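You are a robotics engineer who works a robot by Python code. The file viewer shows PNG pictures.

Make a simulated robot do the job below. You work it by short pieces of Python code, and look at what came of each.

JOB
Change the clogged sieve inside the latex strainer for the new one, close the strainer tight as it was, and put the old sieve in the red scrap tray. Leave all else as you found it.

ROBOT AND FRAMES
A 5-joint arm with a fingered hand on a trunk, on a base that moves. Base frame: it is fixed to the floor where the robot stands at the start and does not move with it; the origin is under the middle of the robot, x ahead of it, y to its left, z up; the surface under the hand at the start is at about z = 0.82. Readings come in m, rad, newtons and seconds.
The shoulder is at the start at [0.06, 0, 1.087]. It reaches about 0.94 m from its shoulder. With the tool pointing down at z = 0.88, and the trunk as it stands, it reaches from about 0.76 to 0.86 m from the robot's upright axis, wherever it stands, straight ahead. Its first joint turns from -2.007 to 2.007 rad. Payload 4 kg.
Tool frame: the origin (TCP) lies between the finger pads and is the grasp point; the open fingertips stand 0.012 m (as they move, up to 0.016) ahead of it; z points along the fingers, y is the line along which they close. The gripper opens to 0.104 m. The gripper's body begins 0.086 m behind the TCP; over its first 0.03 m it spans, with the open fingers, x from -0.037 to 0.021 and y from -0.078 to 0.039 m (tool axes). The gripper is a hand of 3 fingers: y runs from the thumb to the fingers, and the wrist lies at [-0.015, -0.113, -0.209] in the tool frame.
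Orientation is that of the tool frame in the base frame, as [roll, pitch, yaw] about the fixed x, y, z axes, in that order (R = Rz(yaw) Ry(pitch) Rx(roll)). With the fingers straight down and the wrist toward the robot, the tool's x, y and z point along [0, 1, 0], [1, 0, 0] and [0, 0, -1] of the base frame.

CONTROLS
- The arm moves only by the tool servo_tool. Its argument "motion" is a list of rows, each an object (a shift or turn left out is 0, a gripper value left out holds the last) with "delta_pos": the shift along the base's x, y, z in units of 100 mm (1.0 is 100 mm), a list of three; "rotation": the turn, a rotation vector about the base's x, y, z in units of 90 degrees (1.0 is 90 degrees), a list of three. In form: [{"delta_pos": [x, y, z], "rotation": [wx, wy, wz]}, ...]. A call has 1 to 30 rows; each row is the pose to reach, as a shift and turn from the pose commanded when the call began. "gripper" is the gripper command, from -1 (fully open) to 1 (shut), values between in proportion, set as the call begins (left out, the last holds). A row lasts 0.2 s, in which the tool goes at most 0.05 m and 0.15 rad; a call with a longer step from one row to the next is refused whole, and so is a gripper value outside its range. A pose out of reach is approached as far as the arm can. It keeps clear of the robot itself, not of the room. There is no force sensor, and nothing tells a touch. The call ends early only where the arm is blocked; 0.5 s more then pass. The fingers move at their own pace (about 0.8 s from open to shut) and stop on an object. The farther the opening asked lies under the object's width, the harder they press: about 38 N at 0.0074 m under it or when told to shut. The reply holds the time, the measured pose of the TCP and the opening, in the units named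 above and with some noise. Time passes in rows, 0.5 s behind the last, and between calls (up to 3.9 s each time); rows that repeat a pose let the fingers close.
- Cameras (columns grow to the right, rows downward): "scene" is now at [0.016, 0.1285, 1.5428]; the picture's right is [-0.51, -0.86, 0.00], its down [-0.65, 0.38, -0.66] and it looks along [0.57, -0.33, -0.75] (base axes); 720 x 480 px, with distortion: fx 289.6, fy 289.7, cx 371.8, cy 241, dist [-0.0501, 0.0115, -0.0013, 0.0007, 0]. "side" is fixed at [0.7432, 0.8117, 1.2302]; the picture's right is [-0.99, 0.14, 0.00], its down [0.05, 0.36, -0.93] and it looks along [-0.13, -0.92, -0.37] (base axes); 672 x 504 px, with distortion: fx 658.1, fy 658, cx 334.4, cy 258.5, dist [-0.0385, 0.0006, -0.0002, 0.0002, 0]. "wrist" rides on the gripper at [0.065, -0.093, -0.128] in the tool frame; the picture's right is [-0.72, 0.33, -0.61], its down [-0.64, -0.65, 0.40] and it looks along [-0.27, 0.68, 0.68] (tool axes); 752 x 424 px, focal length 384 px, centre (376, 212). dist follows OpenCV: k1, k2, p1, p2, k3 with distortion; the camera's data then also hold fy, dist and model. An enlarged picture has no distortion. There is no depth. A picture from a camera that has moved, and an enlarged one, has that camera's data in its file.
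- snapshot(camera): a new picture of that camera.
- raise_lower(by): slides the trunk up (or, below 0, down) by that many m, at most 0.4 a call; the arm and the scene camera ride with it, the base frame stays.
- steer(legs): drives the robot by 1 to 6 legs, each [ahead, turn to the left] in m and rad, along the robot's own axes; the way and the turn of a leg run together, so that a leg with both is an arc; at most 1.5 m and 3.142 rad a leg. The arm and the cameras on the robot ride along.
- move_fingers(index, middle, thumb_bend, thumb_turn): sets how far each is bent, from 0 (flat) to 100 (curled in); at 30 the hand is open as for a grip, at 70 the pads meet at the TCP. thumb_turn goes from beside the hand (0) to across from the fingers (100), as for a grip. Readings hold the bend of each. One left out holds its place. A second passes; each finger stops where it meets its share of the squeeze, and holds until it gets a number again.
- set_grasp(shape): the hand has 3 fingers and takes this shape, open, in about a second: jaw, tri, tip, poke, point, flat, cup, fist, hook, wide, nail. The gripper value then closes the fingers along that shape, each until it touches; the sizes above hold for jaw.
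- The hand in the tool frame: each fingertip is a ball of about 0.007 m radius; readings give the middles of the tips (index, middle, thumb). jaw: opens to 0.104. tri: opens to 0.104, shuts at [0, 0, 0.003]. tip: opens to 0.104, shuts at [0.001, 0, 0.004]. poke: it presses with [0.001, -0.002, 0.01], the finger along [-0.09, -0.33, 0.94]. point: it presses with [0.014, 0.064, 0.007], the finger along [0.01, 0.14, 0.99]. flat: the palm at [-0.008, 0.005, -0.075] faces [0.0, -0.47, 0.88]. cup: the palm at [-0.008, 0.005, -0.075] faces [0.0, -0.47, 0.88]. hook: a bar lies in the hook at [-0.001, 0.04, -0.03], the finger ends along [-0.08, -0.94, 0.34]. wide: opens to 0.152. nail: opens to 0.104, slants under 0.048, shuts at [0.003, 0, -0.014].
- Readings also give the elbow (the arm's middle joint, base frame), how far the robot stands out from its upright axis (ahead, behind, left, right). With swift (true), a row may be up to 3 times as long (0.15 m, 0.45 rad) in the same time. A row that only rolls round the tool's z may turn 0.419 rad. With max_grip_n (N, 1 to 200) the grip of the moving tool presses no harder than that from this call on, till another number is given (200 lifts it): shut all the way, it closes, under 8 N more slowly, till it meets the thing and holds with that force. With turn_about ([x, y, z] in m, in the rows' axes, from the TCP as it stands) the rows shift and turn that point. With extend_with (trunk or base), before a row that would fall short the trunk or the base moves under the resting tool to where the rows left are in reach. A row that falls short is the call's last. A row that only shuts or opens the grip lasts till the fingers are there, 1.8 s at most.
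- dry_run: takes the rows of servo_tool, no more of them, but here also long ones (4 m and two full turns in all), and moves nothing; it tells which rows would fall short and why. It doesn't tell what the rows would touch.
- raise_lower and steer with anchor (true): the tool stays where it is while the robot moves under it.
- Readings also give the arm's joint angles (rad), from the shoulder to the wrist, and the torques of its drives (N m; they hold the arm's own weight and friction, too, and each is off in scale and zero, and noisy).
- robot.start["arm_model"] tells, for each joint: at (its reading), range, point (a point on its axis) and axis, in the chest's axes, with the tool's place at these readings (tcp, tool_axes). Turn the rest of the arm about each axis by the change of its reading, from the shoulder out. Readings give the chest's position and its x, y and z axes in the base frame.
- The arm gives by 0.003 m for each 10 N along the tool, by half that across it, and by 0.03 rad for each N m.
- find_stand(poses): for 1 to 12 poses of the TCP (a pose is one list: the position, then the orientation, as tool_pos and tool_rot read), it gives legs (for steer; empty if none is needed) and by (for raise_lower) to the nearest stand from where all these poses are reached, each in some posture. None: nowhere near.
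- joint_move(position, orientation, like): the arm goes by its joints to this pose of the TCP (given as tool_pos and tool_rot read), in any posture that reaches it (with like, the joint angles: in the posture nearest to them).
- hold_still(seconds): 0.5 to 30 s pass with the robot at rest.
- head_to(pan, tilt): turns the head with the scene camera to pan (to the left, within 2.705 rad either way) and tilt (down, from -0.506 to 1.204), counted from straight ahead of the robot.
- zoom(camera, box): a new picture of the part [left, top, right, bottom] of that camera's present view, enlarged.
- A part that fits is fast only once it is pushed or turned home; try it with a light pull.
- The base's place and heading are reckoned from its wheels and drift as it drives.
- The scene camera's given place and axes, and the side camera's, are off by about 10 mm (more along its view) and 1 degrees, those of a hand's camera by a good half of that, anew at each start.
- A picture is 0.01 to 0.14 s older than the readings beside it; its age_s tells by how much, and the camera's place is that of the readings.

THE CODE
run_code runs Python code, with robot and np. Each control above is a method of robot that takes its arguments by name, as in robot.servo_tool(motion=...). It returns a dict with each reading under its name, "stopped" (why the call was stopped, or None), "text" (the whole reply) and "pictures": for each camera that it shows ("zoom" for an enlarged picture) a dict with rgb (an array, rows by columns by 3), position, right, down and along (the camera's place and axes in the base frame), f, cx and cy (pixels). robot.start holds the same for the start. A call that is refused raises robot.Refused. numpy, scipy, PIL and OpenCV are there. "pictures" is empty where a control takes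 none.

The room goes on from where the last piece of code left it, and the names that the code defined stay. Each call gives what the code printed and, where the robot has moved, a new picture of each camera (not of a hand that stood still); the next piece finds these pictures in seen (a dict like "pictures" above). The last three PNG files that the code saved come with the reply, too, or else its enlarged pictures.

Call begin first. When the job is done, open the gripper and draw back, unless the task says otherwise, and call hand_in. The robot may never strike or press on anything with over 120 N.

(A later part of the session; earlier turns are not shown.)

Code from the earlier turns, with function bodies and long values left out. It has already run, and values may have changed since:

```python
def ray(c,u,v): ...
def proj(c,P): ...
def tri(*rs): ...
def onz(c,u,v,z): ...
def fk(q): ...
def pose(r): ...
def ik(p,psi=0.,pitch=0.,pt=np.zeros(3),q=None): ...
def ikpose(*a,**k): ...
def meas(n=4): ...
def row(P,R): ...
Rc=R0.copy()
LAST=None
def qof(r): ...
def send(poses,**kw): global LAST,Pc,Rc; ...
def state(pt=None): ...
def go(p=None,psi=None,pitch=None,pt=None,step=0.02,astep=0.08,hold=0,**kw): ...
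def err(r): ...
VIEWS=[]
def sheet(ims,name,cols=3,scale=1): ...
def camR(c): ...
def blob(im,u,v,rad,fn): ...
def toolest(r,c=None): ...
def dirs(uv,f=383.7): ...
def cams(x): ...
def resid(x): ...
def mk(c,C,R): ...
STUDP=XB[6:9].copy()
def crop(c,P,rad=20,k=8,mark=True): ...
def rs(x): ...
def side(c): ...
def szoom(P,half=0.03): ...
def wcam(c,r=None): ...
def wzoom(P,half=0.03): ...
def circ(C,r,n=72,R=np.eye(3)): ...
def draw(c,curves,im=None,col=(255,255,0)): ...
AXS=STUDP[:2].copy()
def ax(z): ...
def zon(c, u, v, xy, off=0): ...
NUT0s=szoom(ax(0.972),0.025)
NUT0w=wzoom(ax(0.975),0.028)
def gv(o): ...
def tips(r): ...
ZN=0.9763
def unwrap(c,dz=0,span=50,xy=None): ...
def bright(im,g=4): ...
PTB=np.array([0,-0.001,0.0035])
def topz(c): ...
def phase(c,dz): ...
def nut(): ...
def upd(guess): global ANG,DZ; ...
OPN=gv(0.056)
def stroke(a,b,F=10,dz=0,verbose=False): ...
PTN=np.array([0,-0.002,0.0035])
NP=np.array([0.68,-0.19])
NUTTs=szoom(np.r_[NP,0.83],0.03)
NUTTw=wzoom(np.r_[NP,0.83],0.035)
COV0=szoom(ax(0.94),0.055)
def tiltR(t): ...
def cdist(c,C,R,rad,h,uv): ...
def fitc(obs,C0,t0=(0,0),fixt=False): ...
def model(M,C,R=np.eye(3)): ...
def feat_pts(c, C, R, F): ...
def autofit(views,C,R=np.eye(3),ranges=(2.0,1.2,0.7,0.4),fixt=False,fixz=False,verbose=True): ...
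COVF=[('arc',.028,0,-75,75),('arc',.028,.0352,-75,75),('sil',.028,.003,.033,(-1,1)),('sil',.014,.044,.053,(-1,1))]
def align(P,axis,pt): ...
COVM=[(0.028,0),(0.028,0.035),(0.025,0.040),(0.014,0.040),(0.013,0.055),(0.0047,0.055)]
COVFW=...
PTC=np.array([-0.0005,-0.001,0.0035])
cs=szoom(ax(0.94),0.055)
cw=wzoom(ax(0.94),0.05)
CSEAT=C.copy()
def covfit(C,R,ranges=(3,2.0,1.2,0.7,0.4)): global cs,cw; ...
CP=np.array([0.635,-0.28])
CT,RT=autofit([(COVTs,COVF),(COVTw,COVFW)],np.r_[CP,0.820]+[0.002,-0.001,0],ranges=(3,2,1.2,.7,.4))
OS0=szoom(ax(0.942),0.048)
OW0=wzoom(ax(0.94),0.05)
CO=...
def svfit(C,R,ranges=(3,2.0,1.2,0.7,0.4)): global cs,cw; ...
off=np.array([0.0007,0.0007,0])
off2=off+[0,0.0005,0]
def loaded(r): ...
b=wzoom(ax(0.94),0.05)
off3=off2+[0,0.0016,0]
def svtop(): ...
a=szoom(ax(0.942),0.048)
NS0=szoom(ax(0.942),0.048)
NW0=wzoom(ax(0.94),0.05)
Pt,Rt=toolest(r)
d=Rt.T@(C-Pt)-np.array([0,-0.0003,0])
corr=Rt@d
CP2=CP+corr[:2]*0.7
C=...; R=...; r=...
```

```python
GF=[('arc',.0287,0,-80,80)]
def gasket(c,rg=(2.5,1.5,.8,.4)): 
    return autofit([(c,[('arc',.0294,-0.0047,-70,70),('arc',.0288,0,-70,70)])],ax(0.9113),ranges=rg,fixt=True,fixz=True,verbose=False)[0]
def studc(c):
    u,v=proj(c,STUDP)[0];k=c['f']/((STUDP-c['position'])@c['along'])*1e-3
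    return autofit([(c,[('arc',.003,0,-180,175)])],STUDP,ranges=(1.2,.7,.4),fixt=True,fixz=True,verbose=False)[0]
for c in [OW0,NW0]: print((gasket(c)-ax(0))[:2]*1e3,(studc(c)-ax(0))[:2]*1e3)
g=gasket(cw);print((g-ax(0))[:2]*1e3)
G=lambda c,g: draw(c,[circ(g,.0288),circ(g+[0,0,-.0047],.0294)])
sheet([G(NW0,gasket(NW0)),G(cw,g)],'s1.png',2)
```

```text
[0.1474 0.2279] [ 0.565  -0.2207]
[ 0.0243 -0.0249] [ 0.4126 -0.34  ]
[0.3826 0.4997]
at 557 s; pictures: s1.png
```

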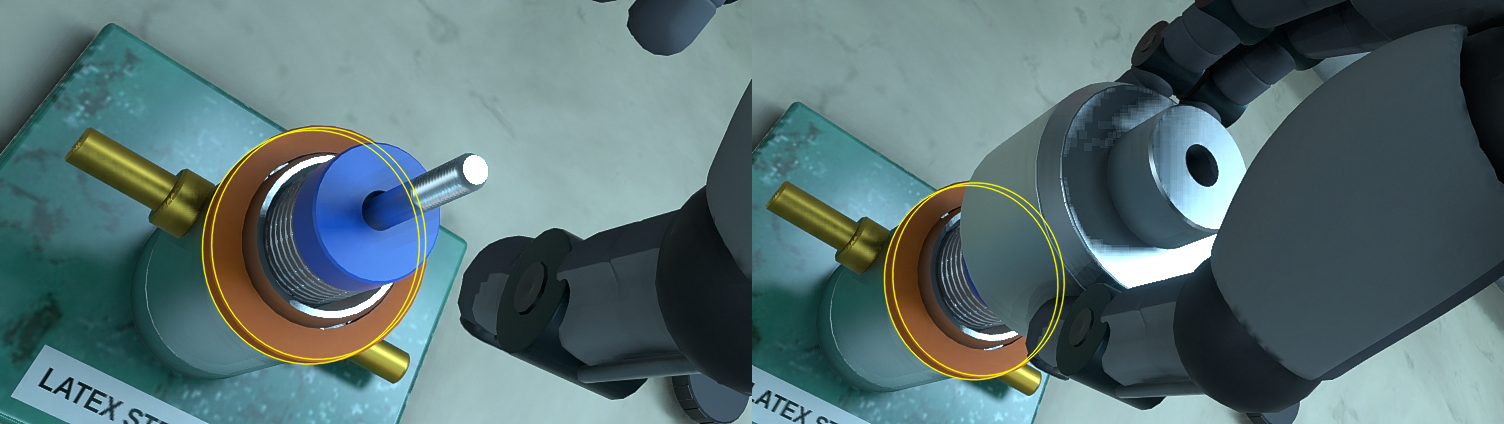

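```python
off=np.array([0,-0.002,0])
r=go(ax(0.974)+off,step=0.003,hold=2);print(err(r),r['joint torques'])
C,R=covfit(C+off+[0,0,-0.0045],R);g=gasket(cw)-ax(0);m=(C+R[:,2]*0.0353-ax(0));print('mouth',m*1e3,'gasket',g[:2]*1e3)
e=np.array([0.0002,0.0007])+0.7*g[:2]-m[:2];print('miss',e*1e3)
if np.linalg.norm(e)>0.0006: off[:2]+=e
for z in [0.972,0.969,0.966,0.963,0.958]:
    r=go(ax(z)+off,step=0.003,hold=1);print(z,r['opening'],r['fingertips'],err(r),r['joint torques'])
    if r['joint torques'][3]>-5.5: break
C,R=covfit(C+[0,0,z-0.974],R)
sheet([draw(cs,model(COVM,C,R)),cw['rgb']],'s1.png',2)
```

```text
fk-cmd [ 0.2  0.  -0.7] [-1.  5.  2.] | meas-cmd [ 1.1  0.5 -1.4] [-2.  4.  3.] [-0.01, -13.86, -0.21, -7.11, 0.12, -0.93, 0.15]
fit [0.604  0.0061 0.951 ] axis [0.0033 0.0124 0.9999] n 252 inl 0.67
   in tool [ 0.0015 -0.0009  0.0007] [ 0.0109 -0.0013 -0.9999]
mouth [  0.8411   0.3605 986.2805] gasket [0.2467 0.3742]
miss [-0.4684  0.6014]
0.972 0.041 [[0.0095, 0.0297, 0.0043], [-0.0079, 0.0284, 0.0037], [-0.0001, -0.0339, 0.0027]] fk-cmd [ 0.2  0.6 -0.8] [0. 3. 1.] | meas-cmd [ 0.3  0.7 -2.2] [-0.  4.  2.] [-0.23, -13.9, -0.36, -6.83, 0.09, -1.0, 0.17]
0.969 0.0415 [[0.009, 0.0272, 0.0039], [-0.0079, 0.0284, 0.0037], [0.0009, -0.0343, 0.0033]] fk-cmd [0.7 0.6 0.1] [0. 3. 1.] | meas-cmd [-0.5  0.4 -0.7] [-0.  4.  2.] [-0.28, -13.51, -0.31, -6.67, 0.04, -0.97, 0.11]
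0.966 0.0415 [[0.009, 0.0272, 0.0039], [-0.0079, 0.0284, 0.0037], [0.0009, -0.0343, 0.0033]] fk-cmd [ 0.5  0.6 -0.7] [0. 5. 1.] | meas-cmd [ 1.7  0.6 -1.3] [-0.  6.  2.] [-0.28, -14.11, -0.14, -6.74, 0.09, -1.02, 0.15]
0.963 0.0415 [[0.009, 0.0272, 0.0039], [-0.0079, 0.0284, 0.0037], [0.0009, -0.0343, 0.0033]] fk-cmd [-0.2 -0.6 -0.9] [-1.  5.  1.] | meas-cmd [-0.  -0.2 -0.4] [-0.  6.  2.] [0.47, -14.8, -0.23, -6.86, 0.13, -1.0, 0.08]
0.958 0.0415 [[0.009, 0.0272, 0.0039], [-0.0079, 0.0284, 0.0037], [0.0009, -0.0343, 0.0033]] fk-cmd [ 0.6  0.5 -0.5] [-1.  3.  3.] | meas-cmd [ 0.3  1.  -1.1] [-0.  4.  2.] [0.25, -13.82, -0.56, -6.68, 0.1, -1.05, 0.16]
fit [0.603  0.0076 0.935 ] axis [ 0.0031 -0.0002  1.    ] n 253 inl 0.80
   in tool [ 0.0016 -0.0012  0.0009] [-0.0007 -0.0003 -1.    ]
at 561 s; pictures: scene, wrist, side, s1.png
```

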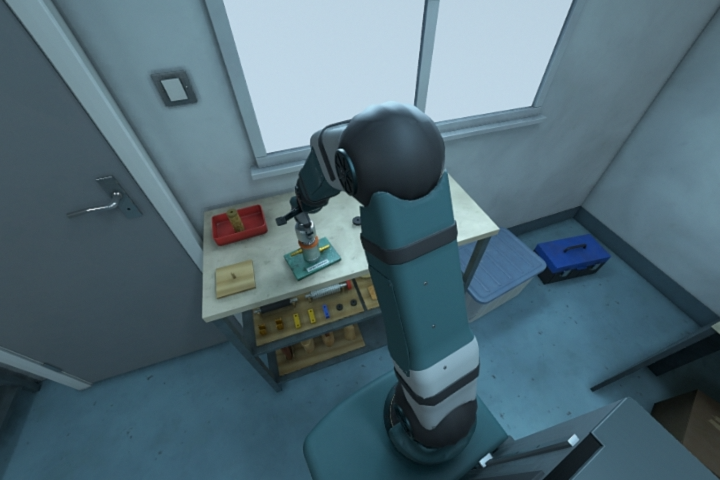

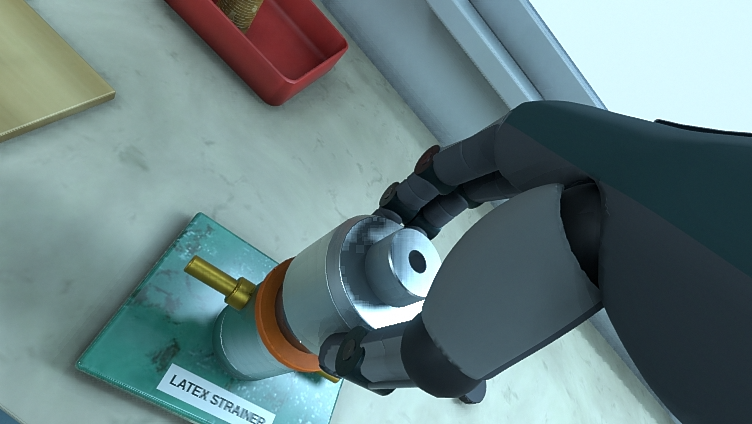

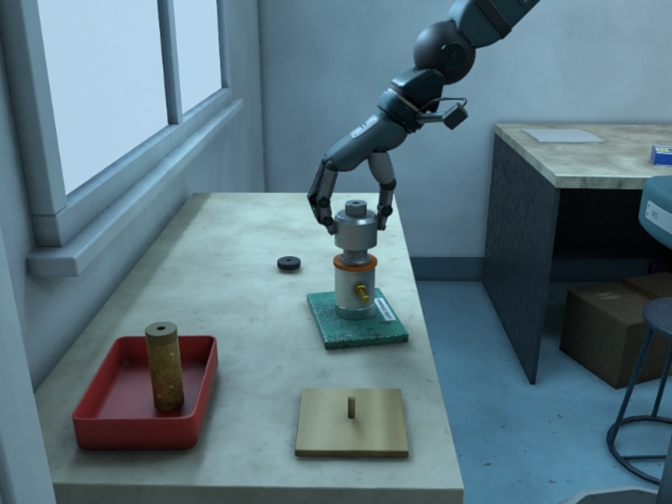

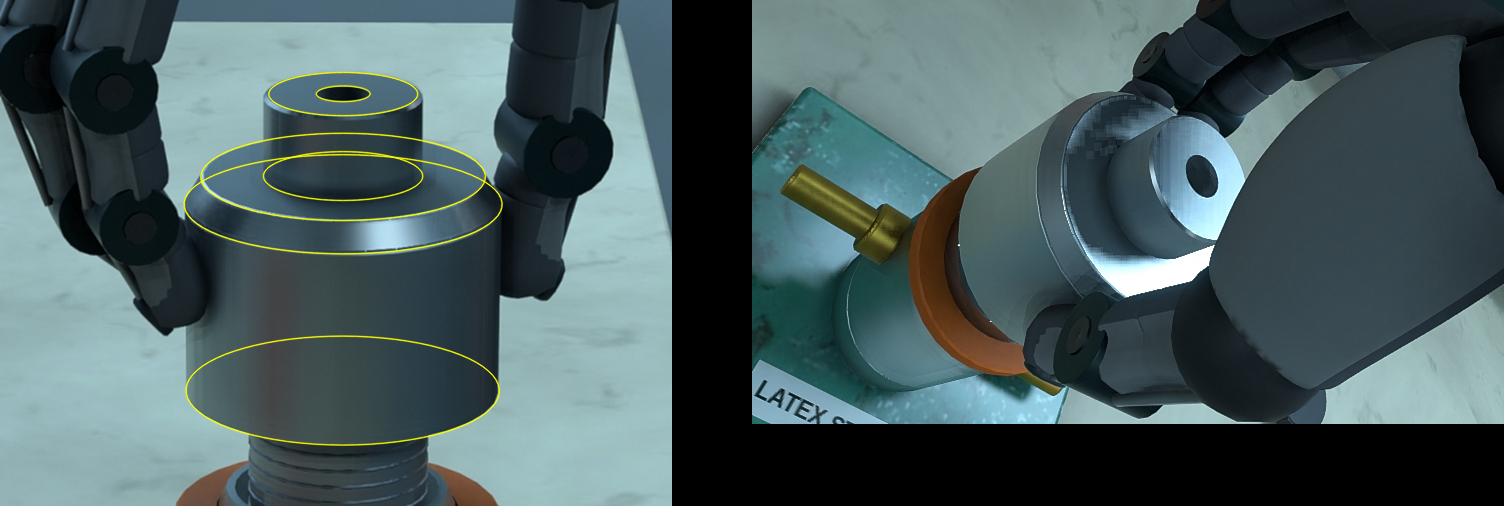

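```python
off+=[0.0004,-0.0004,0]
for z in [0.948,0.941,0.937,0.935,0.9335]:
    r=go(ax(z)+off,step=0.003,hold=1);print(z,r['opening'],r['fingertips'],err(r),r['joint torques'])
    if r['joint torques'][3]>-5.0: break
r=go(hold=4,gripper=gv(0.076))
r=go(ax(0.975),step=0.01,hold=2)
cs=szoom(ax(0.94),0.055);cw=wzoom(ax(0.94),0.05)
C,R=autofit([(cs,COVF),(cw,COVFW)],ax(0.9117));print(CSEAT)
sheet([COV0['rgb'],cs['rgb']],'s1.png',2)
```

```text
0.948 0.0415 [[0.009, 0.0272, 0.0039], [-0.0079, 0.0284, 0.0037], [0.0009, -0.0343, 0.0033]] fk-cmd [-0.2 -0.2 -1.7] [-1.  5.  1.] | meas-cmd [-0.5  1.  -1.3] [-0.  6.  3.] [-0.05, -15.06, -0.44, -6.61, 0.13, -0.94, 0.13]
0.941 0.0415 [[0.009, 0.0272, 0.0039], [-0.0079, 0.0284, 0.0037], [0.0009, -0.0343, 0.0033]] fk-cmd [ 0.3 -0.2 -1.5] [-1.  4.  1.] | meas-cmd [ 0.1 -0.3 -2.5] [-2.  6.  3.] [-0.07, -14.06, -0.38, -6.6, 0.1, -1.0, 0.17]
0.937 0.0416 [[0.0088, 0.0275, 0.0041], [-0.0079, 0.0284, 0.0037], [0.0009, -0.0343, 0.0033]] fk-cmd [-0.6 -0.2 -1.1] [-1.  3.  1.] | meas-cmd [ 1.2  0.1 -0.9] [-2.  4.  3.] [0.44, -14.94, -0.34, -5.77, 0.11, -0.77, 0.13]
0.935 0.0415 [[0.0088, 0.0275, 0.0041], [-0.0095, 0.0276, 0.0037], [0.0009, -0.0343, 0.0033]] fk-cmd [-0.1 -0.2 -0.4] [-1.  4.  1.] | meas-cmd [ 0.9  0.9 -1. ] [-2.  4.  3.] [0.05, -14.13, -0.12, -6.03, 0.08, -0.7, 0.17]
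0.9335 0.0419 [[0.0088, 0.0275, 0.0041], [-0.0095, 0.0276, 0.0037], [0.0009, -0.0343, 0.0033]] fk-cmd [ 0.  -0.2  0.2] [-1.  4.  1.] | meas-cmd [1.  1.  0.3] [-0.  4.  3.] [-0.01, -12.97, -0.64, -5.17, 0.11, -0.36, 0.1]
fit [0.603  0.0066 0.912 ] axis [ 0.0001 -0.0029  1.    ] n 274 inl 0.76
[0.6035 0.0066 0.9118]
at 569 s; pictures: scene, wrist, side, s1.png
```

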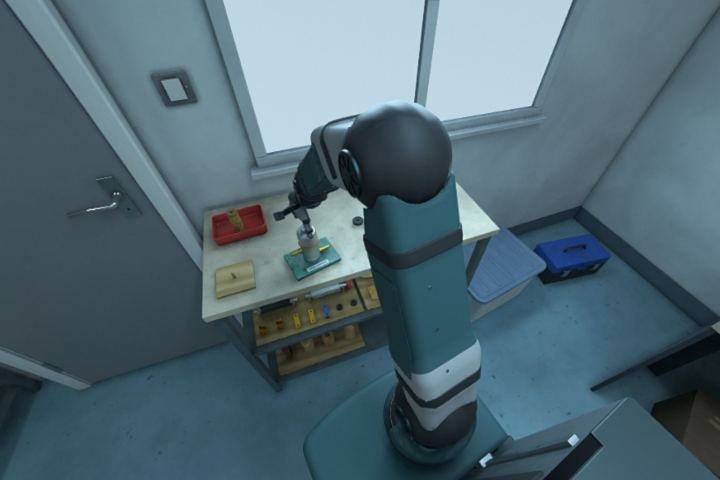

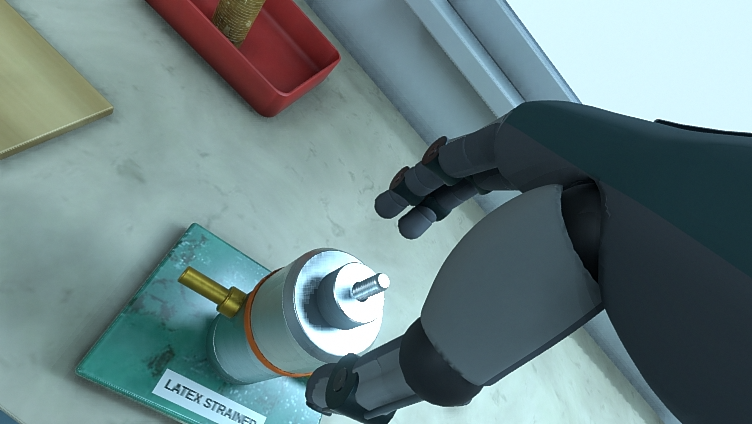

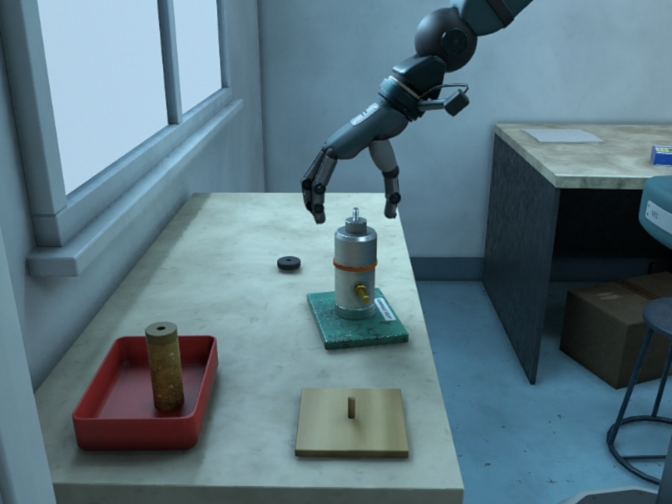

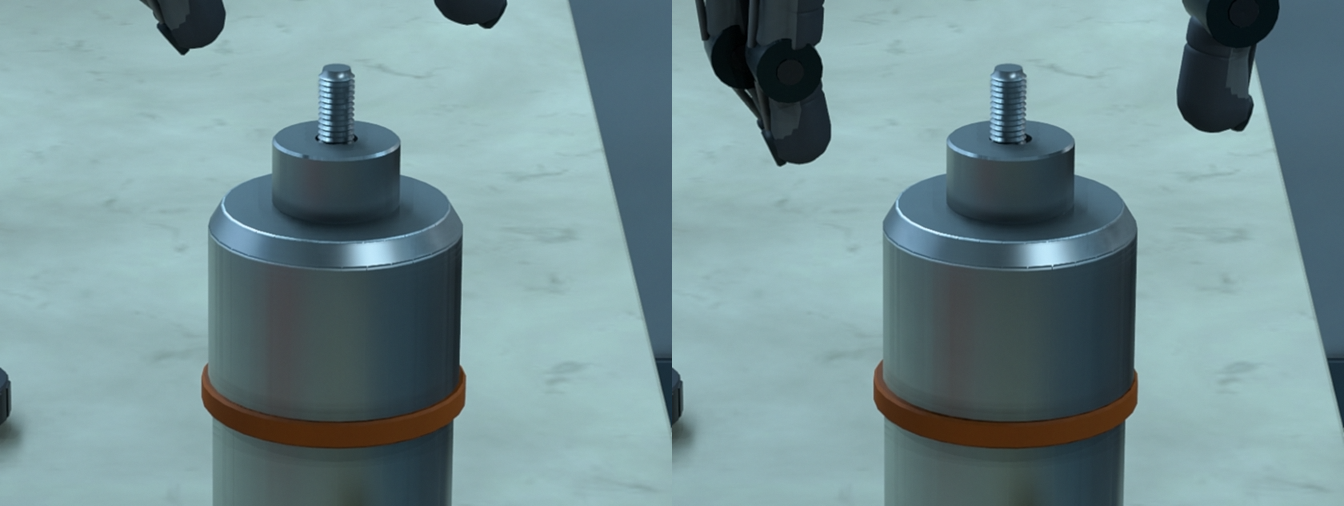

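```python
NM=[(0.0185,0),(0.0045,0),(0.019,-0.0103),(0.008,-0.0145)]
NF=[('arc',.0185,0,110,250),('arc',.0185,0,-50,50),('arc',.0045,0,-180,175),('arc',.019,-.0103,-50,50)]
NFW=[('arc',.0185,0,-180,175),('arc',.0045,0,-180,175),('arc',.019,-.0103,-40,70)]
def nutfit(C,R,ranges=(3,2.0,1.2,0.7,0.4),half=0.028):
    global cs,cw
    cs=szoom(C+[0,0,-0.01],half);cw=wzoom(C+[0,0,-0.008],0.032)
    C,R=autofit([(cs,NF),(cw,NFW)],C,R,ranges);Pt,Rt=toolest(LAST);Bm=C-R[:,2]*0.0145
    print('   top in tool',Rt.T@(C-Pt),Rt.T@R[:,2],'bottom-axis',(Bm[:2]-AXS)*1e3,Bm[2]);return C,R
print('ref on stud');autofit([(NUT0s,NF),(wcam(NUT0w,VIEWS[8]['r']) if False else NUT0w,NFW)],ax(0.9815))
NT,_=autofit([(NUTTs,NF),(NUTTw,NFW)],np.r_[NP,0.835]+[-0.001,-0.003,0],ranges=(4,3,2,1.2,.7,.4))
r=go(ax(1.03),pt=PTN,step=0.02,gripper=gv(0.058))
r=go(np.r_[NT[:2],1.03],step=0.03)
r=go(np.r_[NT[:2],0.853],step=0.02,hold=3);print(err(r))
C,R=nutfit(NT,np.eye(3))
sheet([draw(cs,model(NM,C,R)),draw(cw,model(NM,C,R))],'s1.png',2)
```

```text
ref on stud
fit [0.6035 0.0056 0.9813] axis [ 0.0058 -0.0036  1.    ] n 247 inl 0.77
fit [ 0.6777 -0.1972  0.835 ] axis [-0.0083 -0.006   0.9999] n 246 inl 0.87
fk-cmd [-0.6  0.2 -0.9] [-2. -1.  2.] | meas-cmd [-0.9 -0.5 -2.4] [-3. -1. -1.]
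fit [ 0.6768 -0.1972  0.8348] axis [-0.0143  0.002   0.9999] n 238 inl 0.69
   top in tool [ 0.     -0.0022  0.0203] [-0.0043 -0.0125 -0.9999] bottom-axis [  73.7791 -203.4151] 0.820291045205536
at 575 s; pictures: scene, wrist, side, s1.png
```

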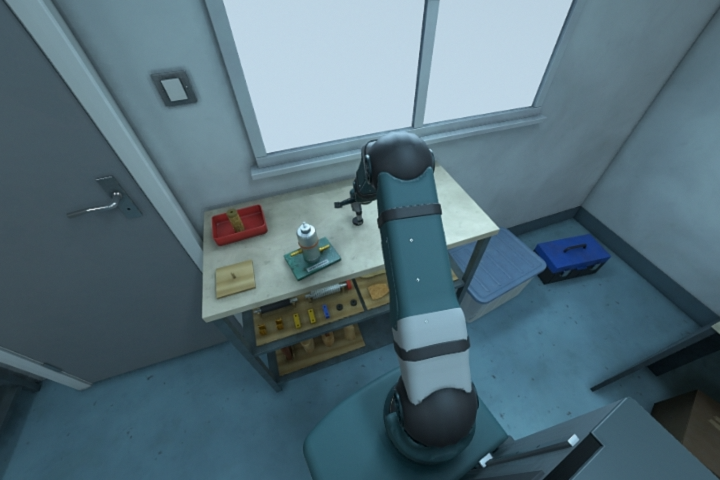

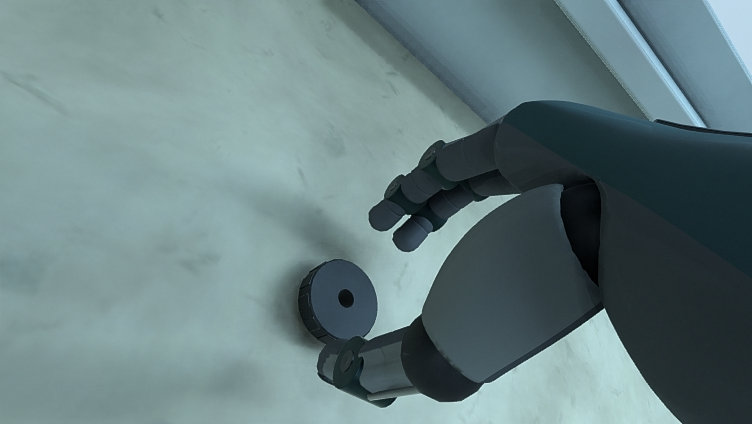

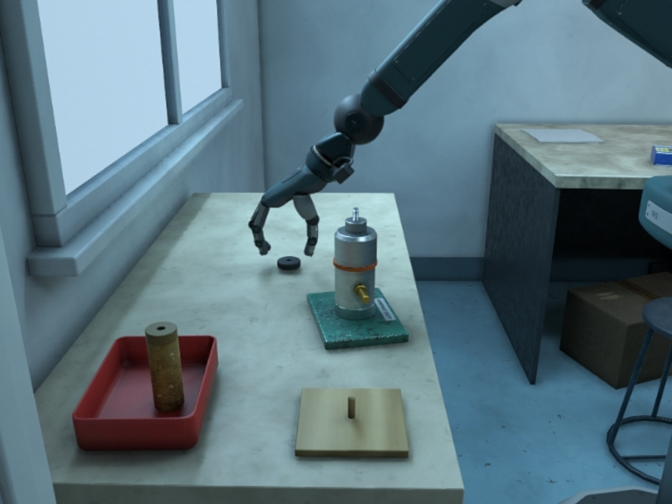

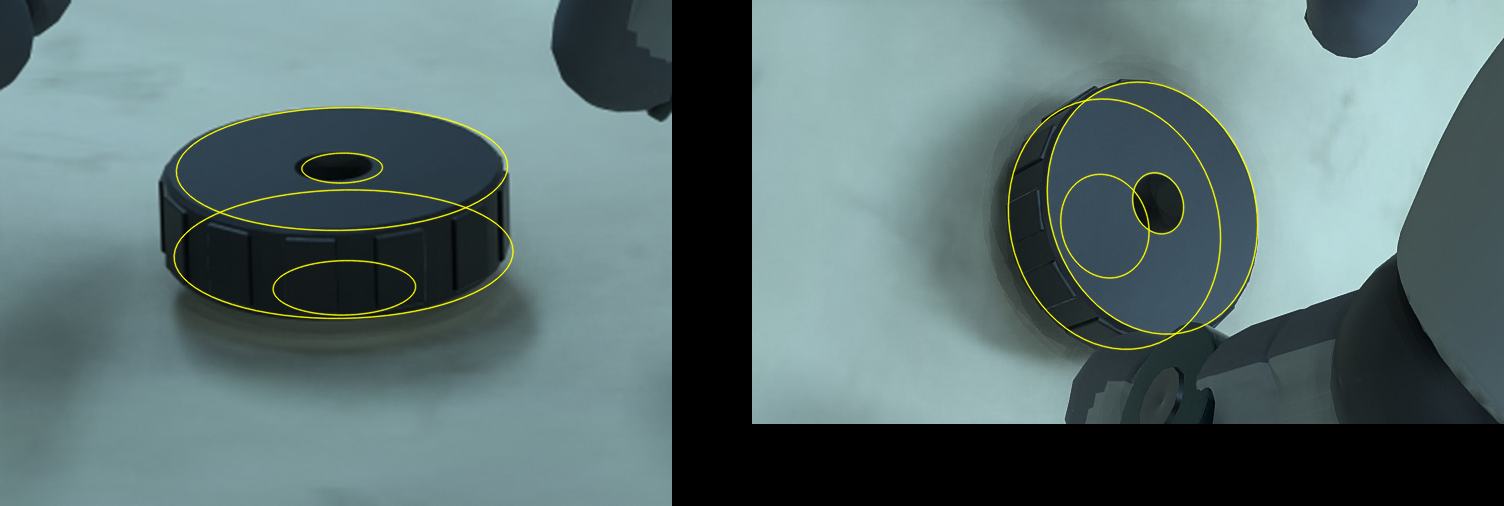

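```python
NG=NT[:2]-Rc[:2,0]*0.0004
r=go(np.r_[NG,0.836],step=0.006,hold=1)
r=go(np.r_[NG,0.8314],step=0.003,hold=2);print(err(r),r['joint torques'],tips(r)[:,2])
r=go(hold=7,gripper=1,max_grip_n=16);print(r['opening'],r['fingertips'],err(r),r['joint torques'])
r=go(np.r_[NG,0.842],step=0.003,hold=6);print(r['opening'],r['fingertips'],err(r),r['joint torques'])
C,R=nutfit(C+[0,0,0.0106],np.eye(3))
sheet([draw(cs,model(NM,C,R)),draw(cw,model(NM,C,R))],'s1.png',2)
```

```text
fk-cmd [ 0.2  0.4 -0.3] [-2. -3.  2.] | meas-cmd [-0.3  1.4 -2.4] [-1. -1.  3.] [0.07, -19.13, -0.33, -5.74, 0.1, -0.76, 0.14] [0.8301 0.8306 0.8304]
0.0301 [[0.009, 0.0203, 0.004], [-0.0095, 0.0215, 0.0038], [-0.0005, -0.0238, 0.0025]] fk-cmd [ 0.2  0.4 -0.3] [-2. -3.  2.] | meas-cmd [-0.3  1.4 -2.4] [-1. -1.  3.] [0.28, -19.03, -0.33, -6.06, 0.11, -0.8, 0.1]
0.0301 [[0.009, 0.0203, 0.004], [-0.0095, 0.0215, 0.0038], [-0.0005, -0.0238, 0.0025]] fk-cmd [-0.7  0.  -0.6] [-2. -1.  1.] | meas-cmd [-0.7 -0.3 -1.7] [-3. -1.  2.] [0.28, -18.8, -0.37, -5.99, 0.08, -0.75, 0.14]
fit [ 0.6795 -0.1992  0.846 ] axis [-0.0056 -0.011   0.9999] n 235 inl 0.84
   top in tool [-0.0006  0.001  -0.0014] [-0.0138 -0.     -0.9999] bottom-axis [  76.3221 -205.1531] 0.8315397817405129
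at 582 s; pictures: scene, wrist, side, s1.png
```

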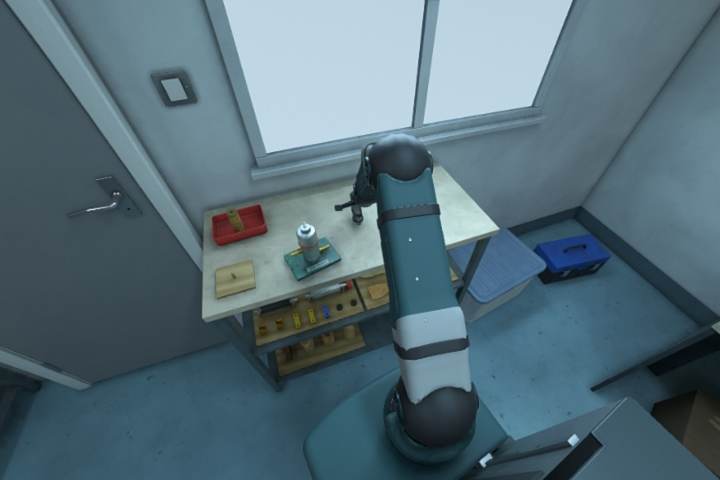

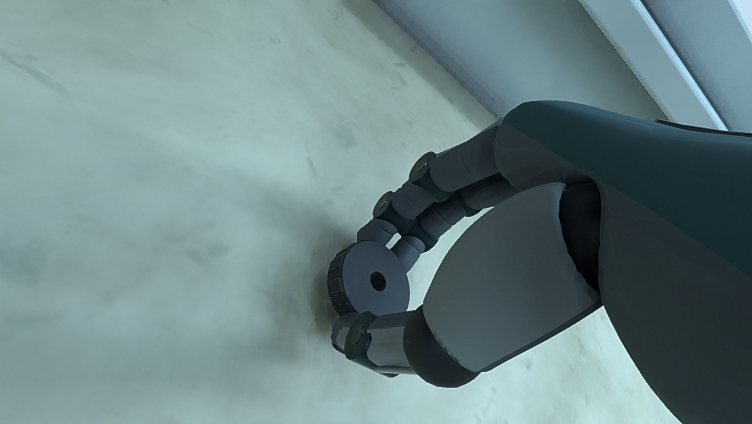

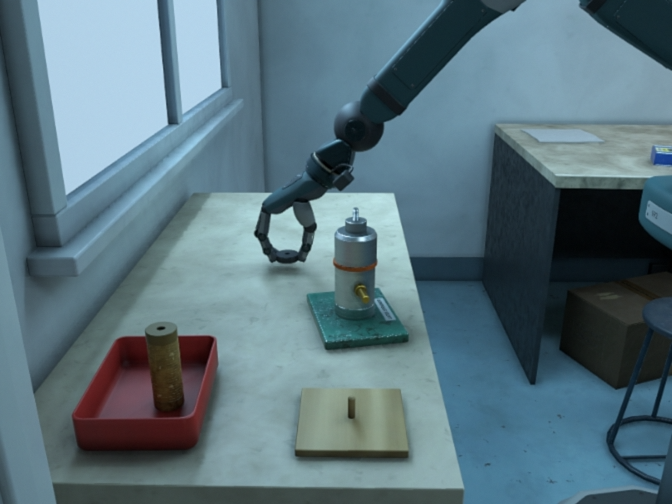

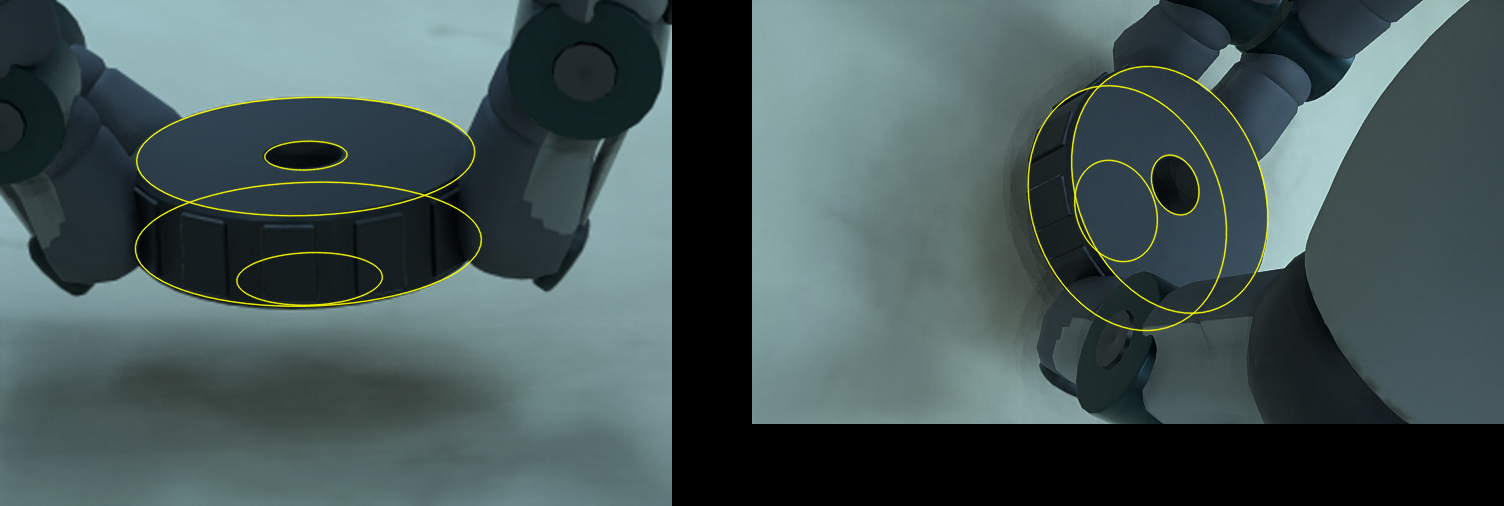

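```python
PTN2=np.array([-0.0006,0.001,0.0035])
r=go(np.r_[NG,1.02],pt=PTN2,step=0.02)
r=go(ax(1.02),step=0.02)
r=go(ax(0.9965),step=0.006,hold=3);print(r['opening'],r['fingertips'],err(r),r['joint torques'])
C,R=nutfit(ax(0.9965+0.0049),np.eye(3))
w=wzoom(ax(0.94),0.05);g=gasket(w)-ax(0);print('gasket',g[:2]*1e3)
sheet([draw(cs,model(NM,C,R)),draw(cw,model(NM,C,R)+[circ(ax(0.9668),0.013)])],'s1.png',2)
```

```text
0.0302 [[0.009, 0.0203, 0.004], [-0.0079, 0.02, 0.0032], [0.0007, -0.0241, 0.003]] fk-cmd [ 0.4 -0.4 -1.5] [-0.  0. -1.] | meas-cmd [ 1.5  0.3 -1.3] [-0.  1.  1.] [-0.08, -13.59, -0.19, -6.75, 0.1, -0.75, 0.13]
fit [0.6026 0.0073 1.001 ] axis [ 0.0043 -0.0018  1.    ] n 236 inl 0.86
   top in tool [ 0.0006 -0.0007 -0.0021] [-0.0016  0.004  -1.    ] bottom-axis [-0.7695  1.183 ] 0.9864904618670577
gasket [0.1107 0.2107]
at 588 s; pictures: scene, wrist, side, s1.png
```

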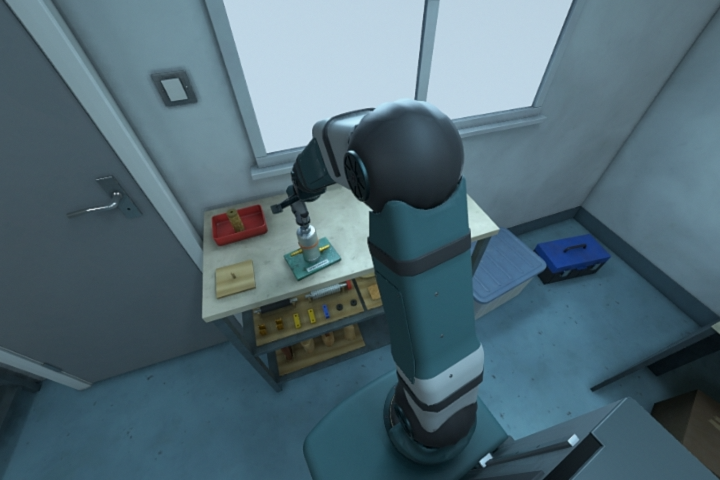

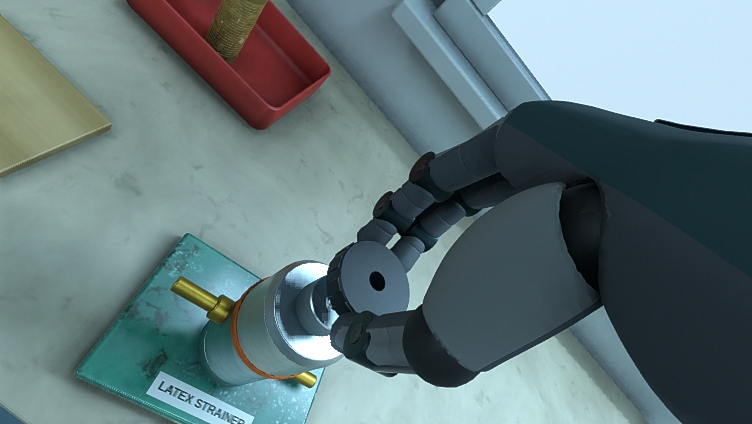

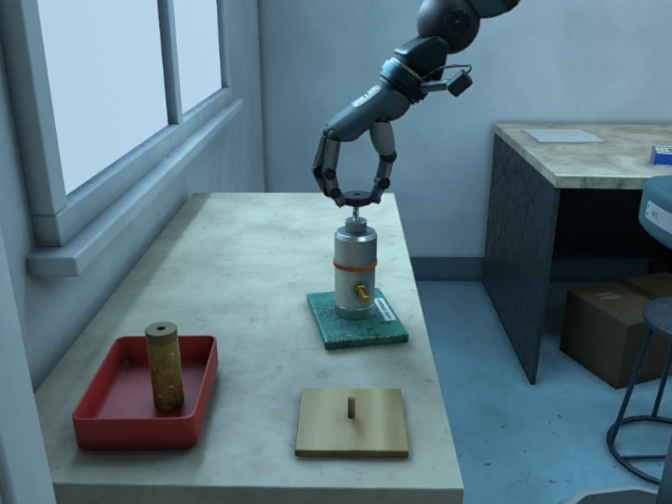

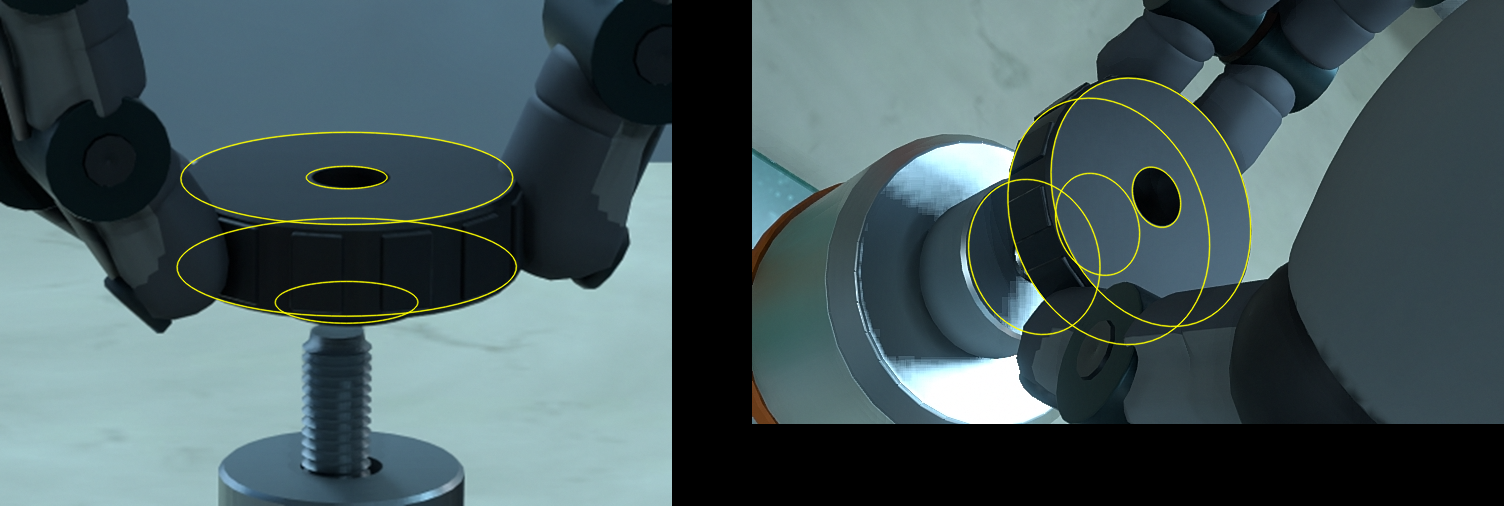

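```python
off=np.array([0.0009,-0.001,0])
r=go(ax(0.9945)+off,step=0.003,hold=2);print(err(r),r['joint torques'])
C,R=nutfit(C+off+[0,0,-0.002],R)
e=np.array([0.0001,0.0001])-(C[:2]-R[:2,2]*0.0145-AXS);print('miss',e*1e3)
if np.linalg.norm(e)>0.0007: off[:2]+=e
for z in [0.992,0.9895,0.987,0.984,0.982,0.9812]:
    r=go(ax(z)+off,step=0.003,hold=1);print(z,r['opening'],r['fingertips'],err(r),r['joint torques'])
    if r['joint torques'][3]>-5.6: break
C,R=nutfit(C+[0,0,z-0.9945],R)
sheet([draw(cs,model(NM,C,R)),cw['rgb']],'s1.png',2)
```

```text
fk-cmd [-0.  -0.  -0.7] [-1. -1.  2.] | meas-cmd [-0.9  0.5 -2. ] [-1.  1.  0.] [0.31, -12.89, -0.16, -6.43, 0.09, -0.89, 0.12]
fit [0.603  0.0063 0.9993] axis [ 0.0061 -0.002   1.    ] n 236 inl 0.84
   top in tool [ 0.0002  0.0003 -0.0024] [-0.003   0.0062 -1.    ] bottom-axis [-0.3372  0.1545] 0.9848103953412453
miss [ 0.4372 -0.0545]
0.992 0.0302 [[0.009, 0.0203, 0.004], [-0.0079, 0.02, 0.0032], [0.0007, -0.0241, 0.003]] fk-cmd [ 1.6 -0.1 -0.3] [-2. -3.  3.] | meas-cmd [ 0.9 -0.4 -1.2] [-1.  1.  0.] [-0.24, -13.58, -0.55, -6.52, 0.11, -0.85, 0.19]
0.9895 0.0302 [[0.009, 0.0203, 0.004], [-0.0079, 0.02, 0.0032], [0.0007, -0.0241, 0.003]] fk-cmd [ 0.7 -0.  -1.1] [-1.  0.  2.] | meas-cmd [ 1.7  0.6 -1.7] [-1.  1.  0.] [-0.05, -12.96, -0.35, -6.57, 0.11, -0.85, 0.15]
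0.987 0.0302 [[0.009, 0.0203, 0.004], [-0.0079, 0.02, 0.0032], [0.0007, -0.0241, 0.003]] fk-cmd [ 0.8 -0.  -1.3] [-1.  0.  2.] | meas-cmd [ 1.4 -0.2 -0.4] [-1.  1.  0.] [-0.2, -12.88, -0.29, -6.21, 0.08, -0.87, 0.14]
0.984 0.0302 [[0.009, 0.0203, 0.004], [-0.0079, 0.02, 0.0032], [0.0005, -0.0247, 0.0031]] fk-cmd [ 1.4 -0.  -0.7] [-1. -1.  2.] | meas-cmd [-0.1 -1.  -1.9] [-1.  1.  0.] [0.09, -13.59, -0.46, -6.2, 0.11, -0.79, 0.17]
0.982 0.0297 [[0.009, 0.0203, 0.004], [-0.0079, 0.02, 0.0032], [-0.0012, -0.0252, 0.0024]] fk-cmd [ 0.4  0.5 -1.9] [-1.  2.  3.] | meas-cmd [ 0.7  0.6 -2.2] [-1.  1.  0.] [0.51, -13.94, -0.34, -7.1, 0.14, -1.12, 0.09]
0.9812 0.0297 [[0.009, 0.0203, 0.004], [-0.0079, 0.02, 0.0032], [-0.0012, -0.0252, 0.0024]] fk-cmd [ 1.  -0.1  0.2] [-2. -2.  3.] | meas-cmd [ 0.6  0.3 -1.5] [-1.  1.  2.] [0.62, -13.07, -0.43, -6.46, 0.13, -0.59, 0.11]
fit [0.6039 0.0058 0.9864] axis [ 0.0053 -0.008   1.    ] n 227 inl 0.83
   top in tool [-0.0001 -0.     -0.0021] [-0.0093  0.006  -0.9999] bottom-axis [ 0.5993 -0.2468] 0.9718793455845139
at 592 s; pictures: scene, wrist, side, s1.png
```

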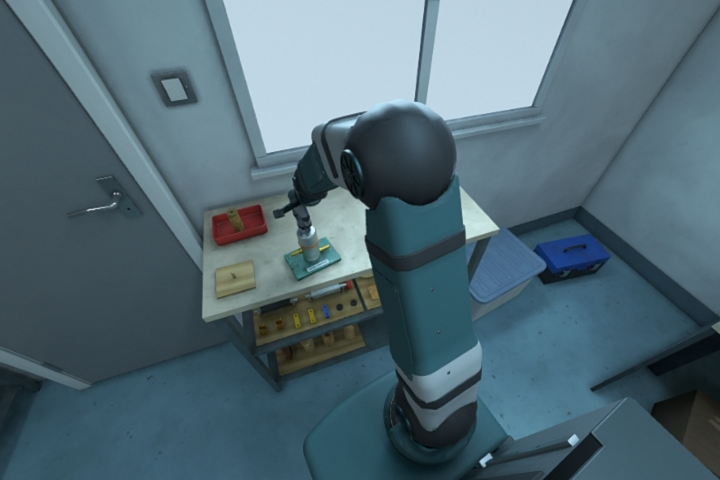

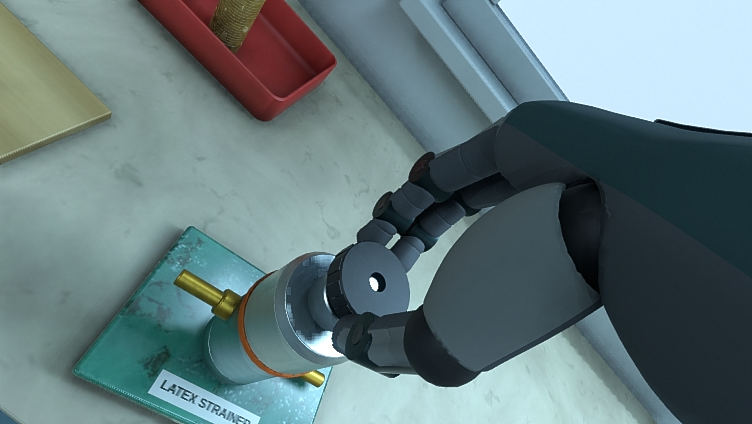

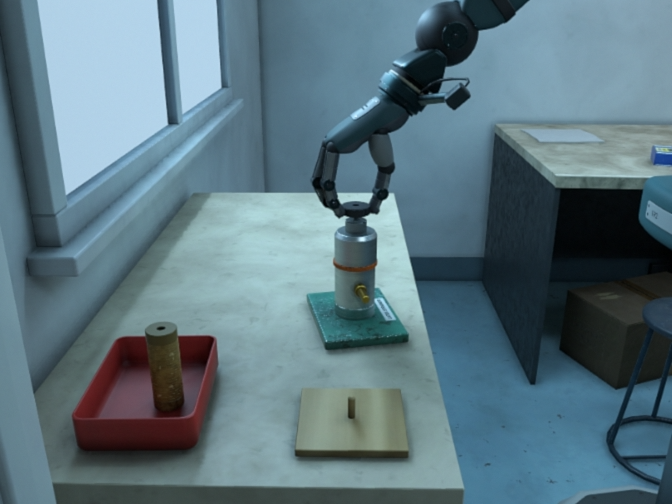

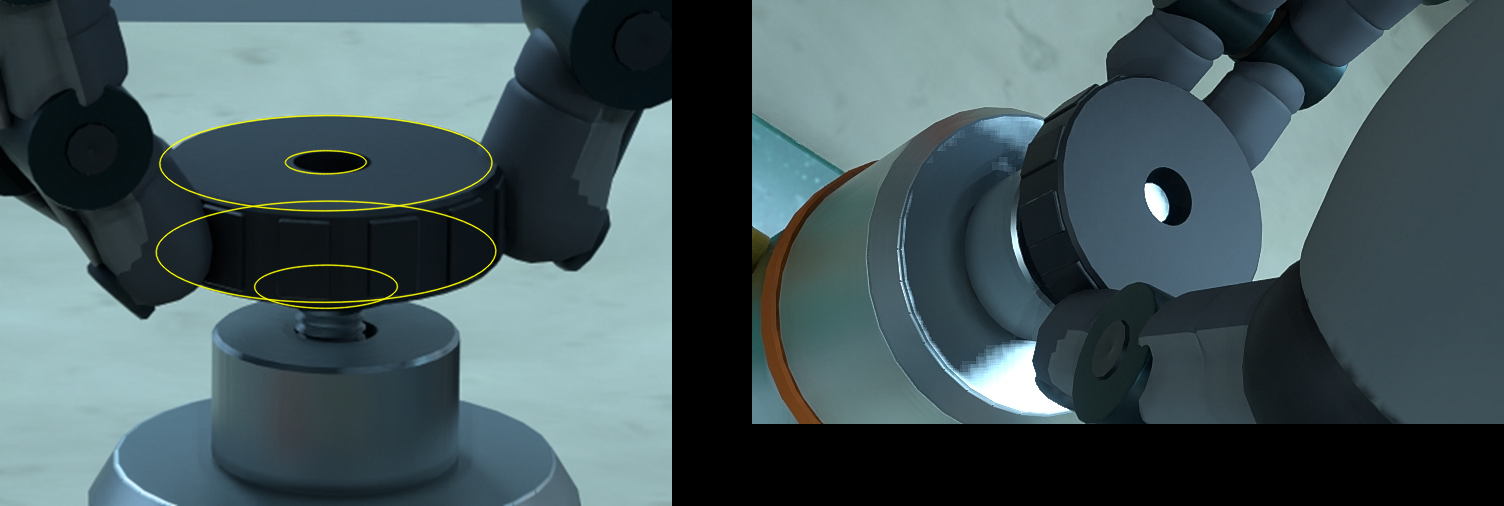

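```python
r=go(ax(0.9808)+off,psi=-8,astep=0.05,hold=1,max_grip_n=10);print(r['opening'],err(r),r['joint torques'])
r=go(hold=3,gripper=OPN)
DZ,ph,c=nut();print(DZ,ph);ANG=ph+30*np.round((1440-ph)/30);A1=ANG;LOG=[]
r=go(ax(ZN+DZ),pt=PTB)
for i in range(5):
    stroke(10,-10,F=8,dz=-0.0005);c=upd(-20)
sheet([bright(unwrap(c,DZ)),c['rgb']],'a.png',2)
```

```text
0.0299 fk-cmd [0.2 0.1 0.3] [-3. -2.  4.] | meas-cmd [-0.7 -0.1 -0.4] [-2. -5.  3.] [-0.56, -12.45, -0.76, -6.36, 0.15, -0.61, 0.19]
0.0048999999999777 23.04599746764796
op 0.0305 [ 0.1 -1.5 -0.3] 0.18   turned -19.4 total 1413.6 rise 4.84 mm
op 0.0281 [-1.2 -2.4 -0.6] 0.26   turned -17.6 total 1396.0 rise 4.78 mm
op 0.0304 [-0.9 -3.  -1. ] 0.21   turned -19.2 total 1376.9 rise 4.72 mm
op 0.0306 [ 0.5 -3.5 -0.9] 0.26   turned -19.8 total 1357.1 rise 4.66 mm
op 0.0297 [-0.2 -2.9 -0.7] 0.24   turned -17.9 total 1339.2 rise 4.60 mm
at 626 s; pictures: scene, wrist, side, a.png
```

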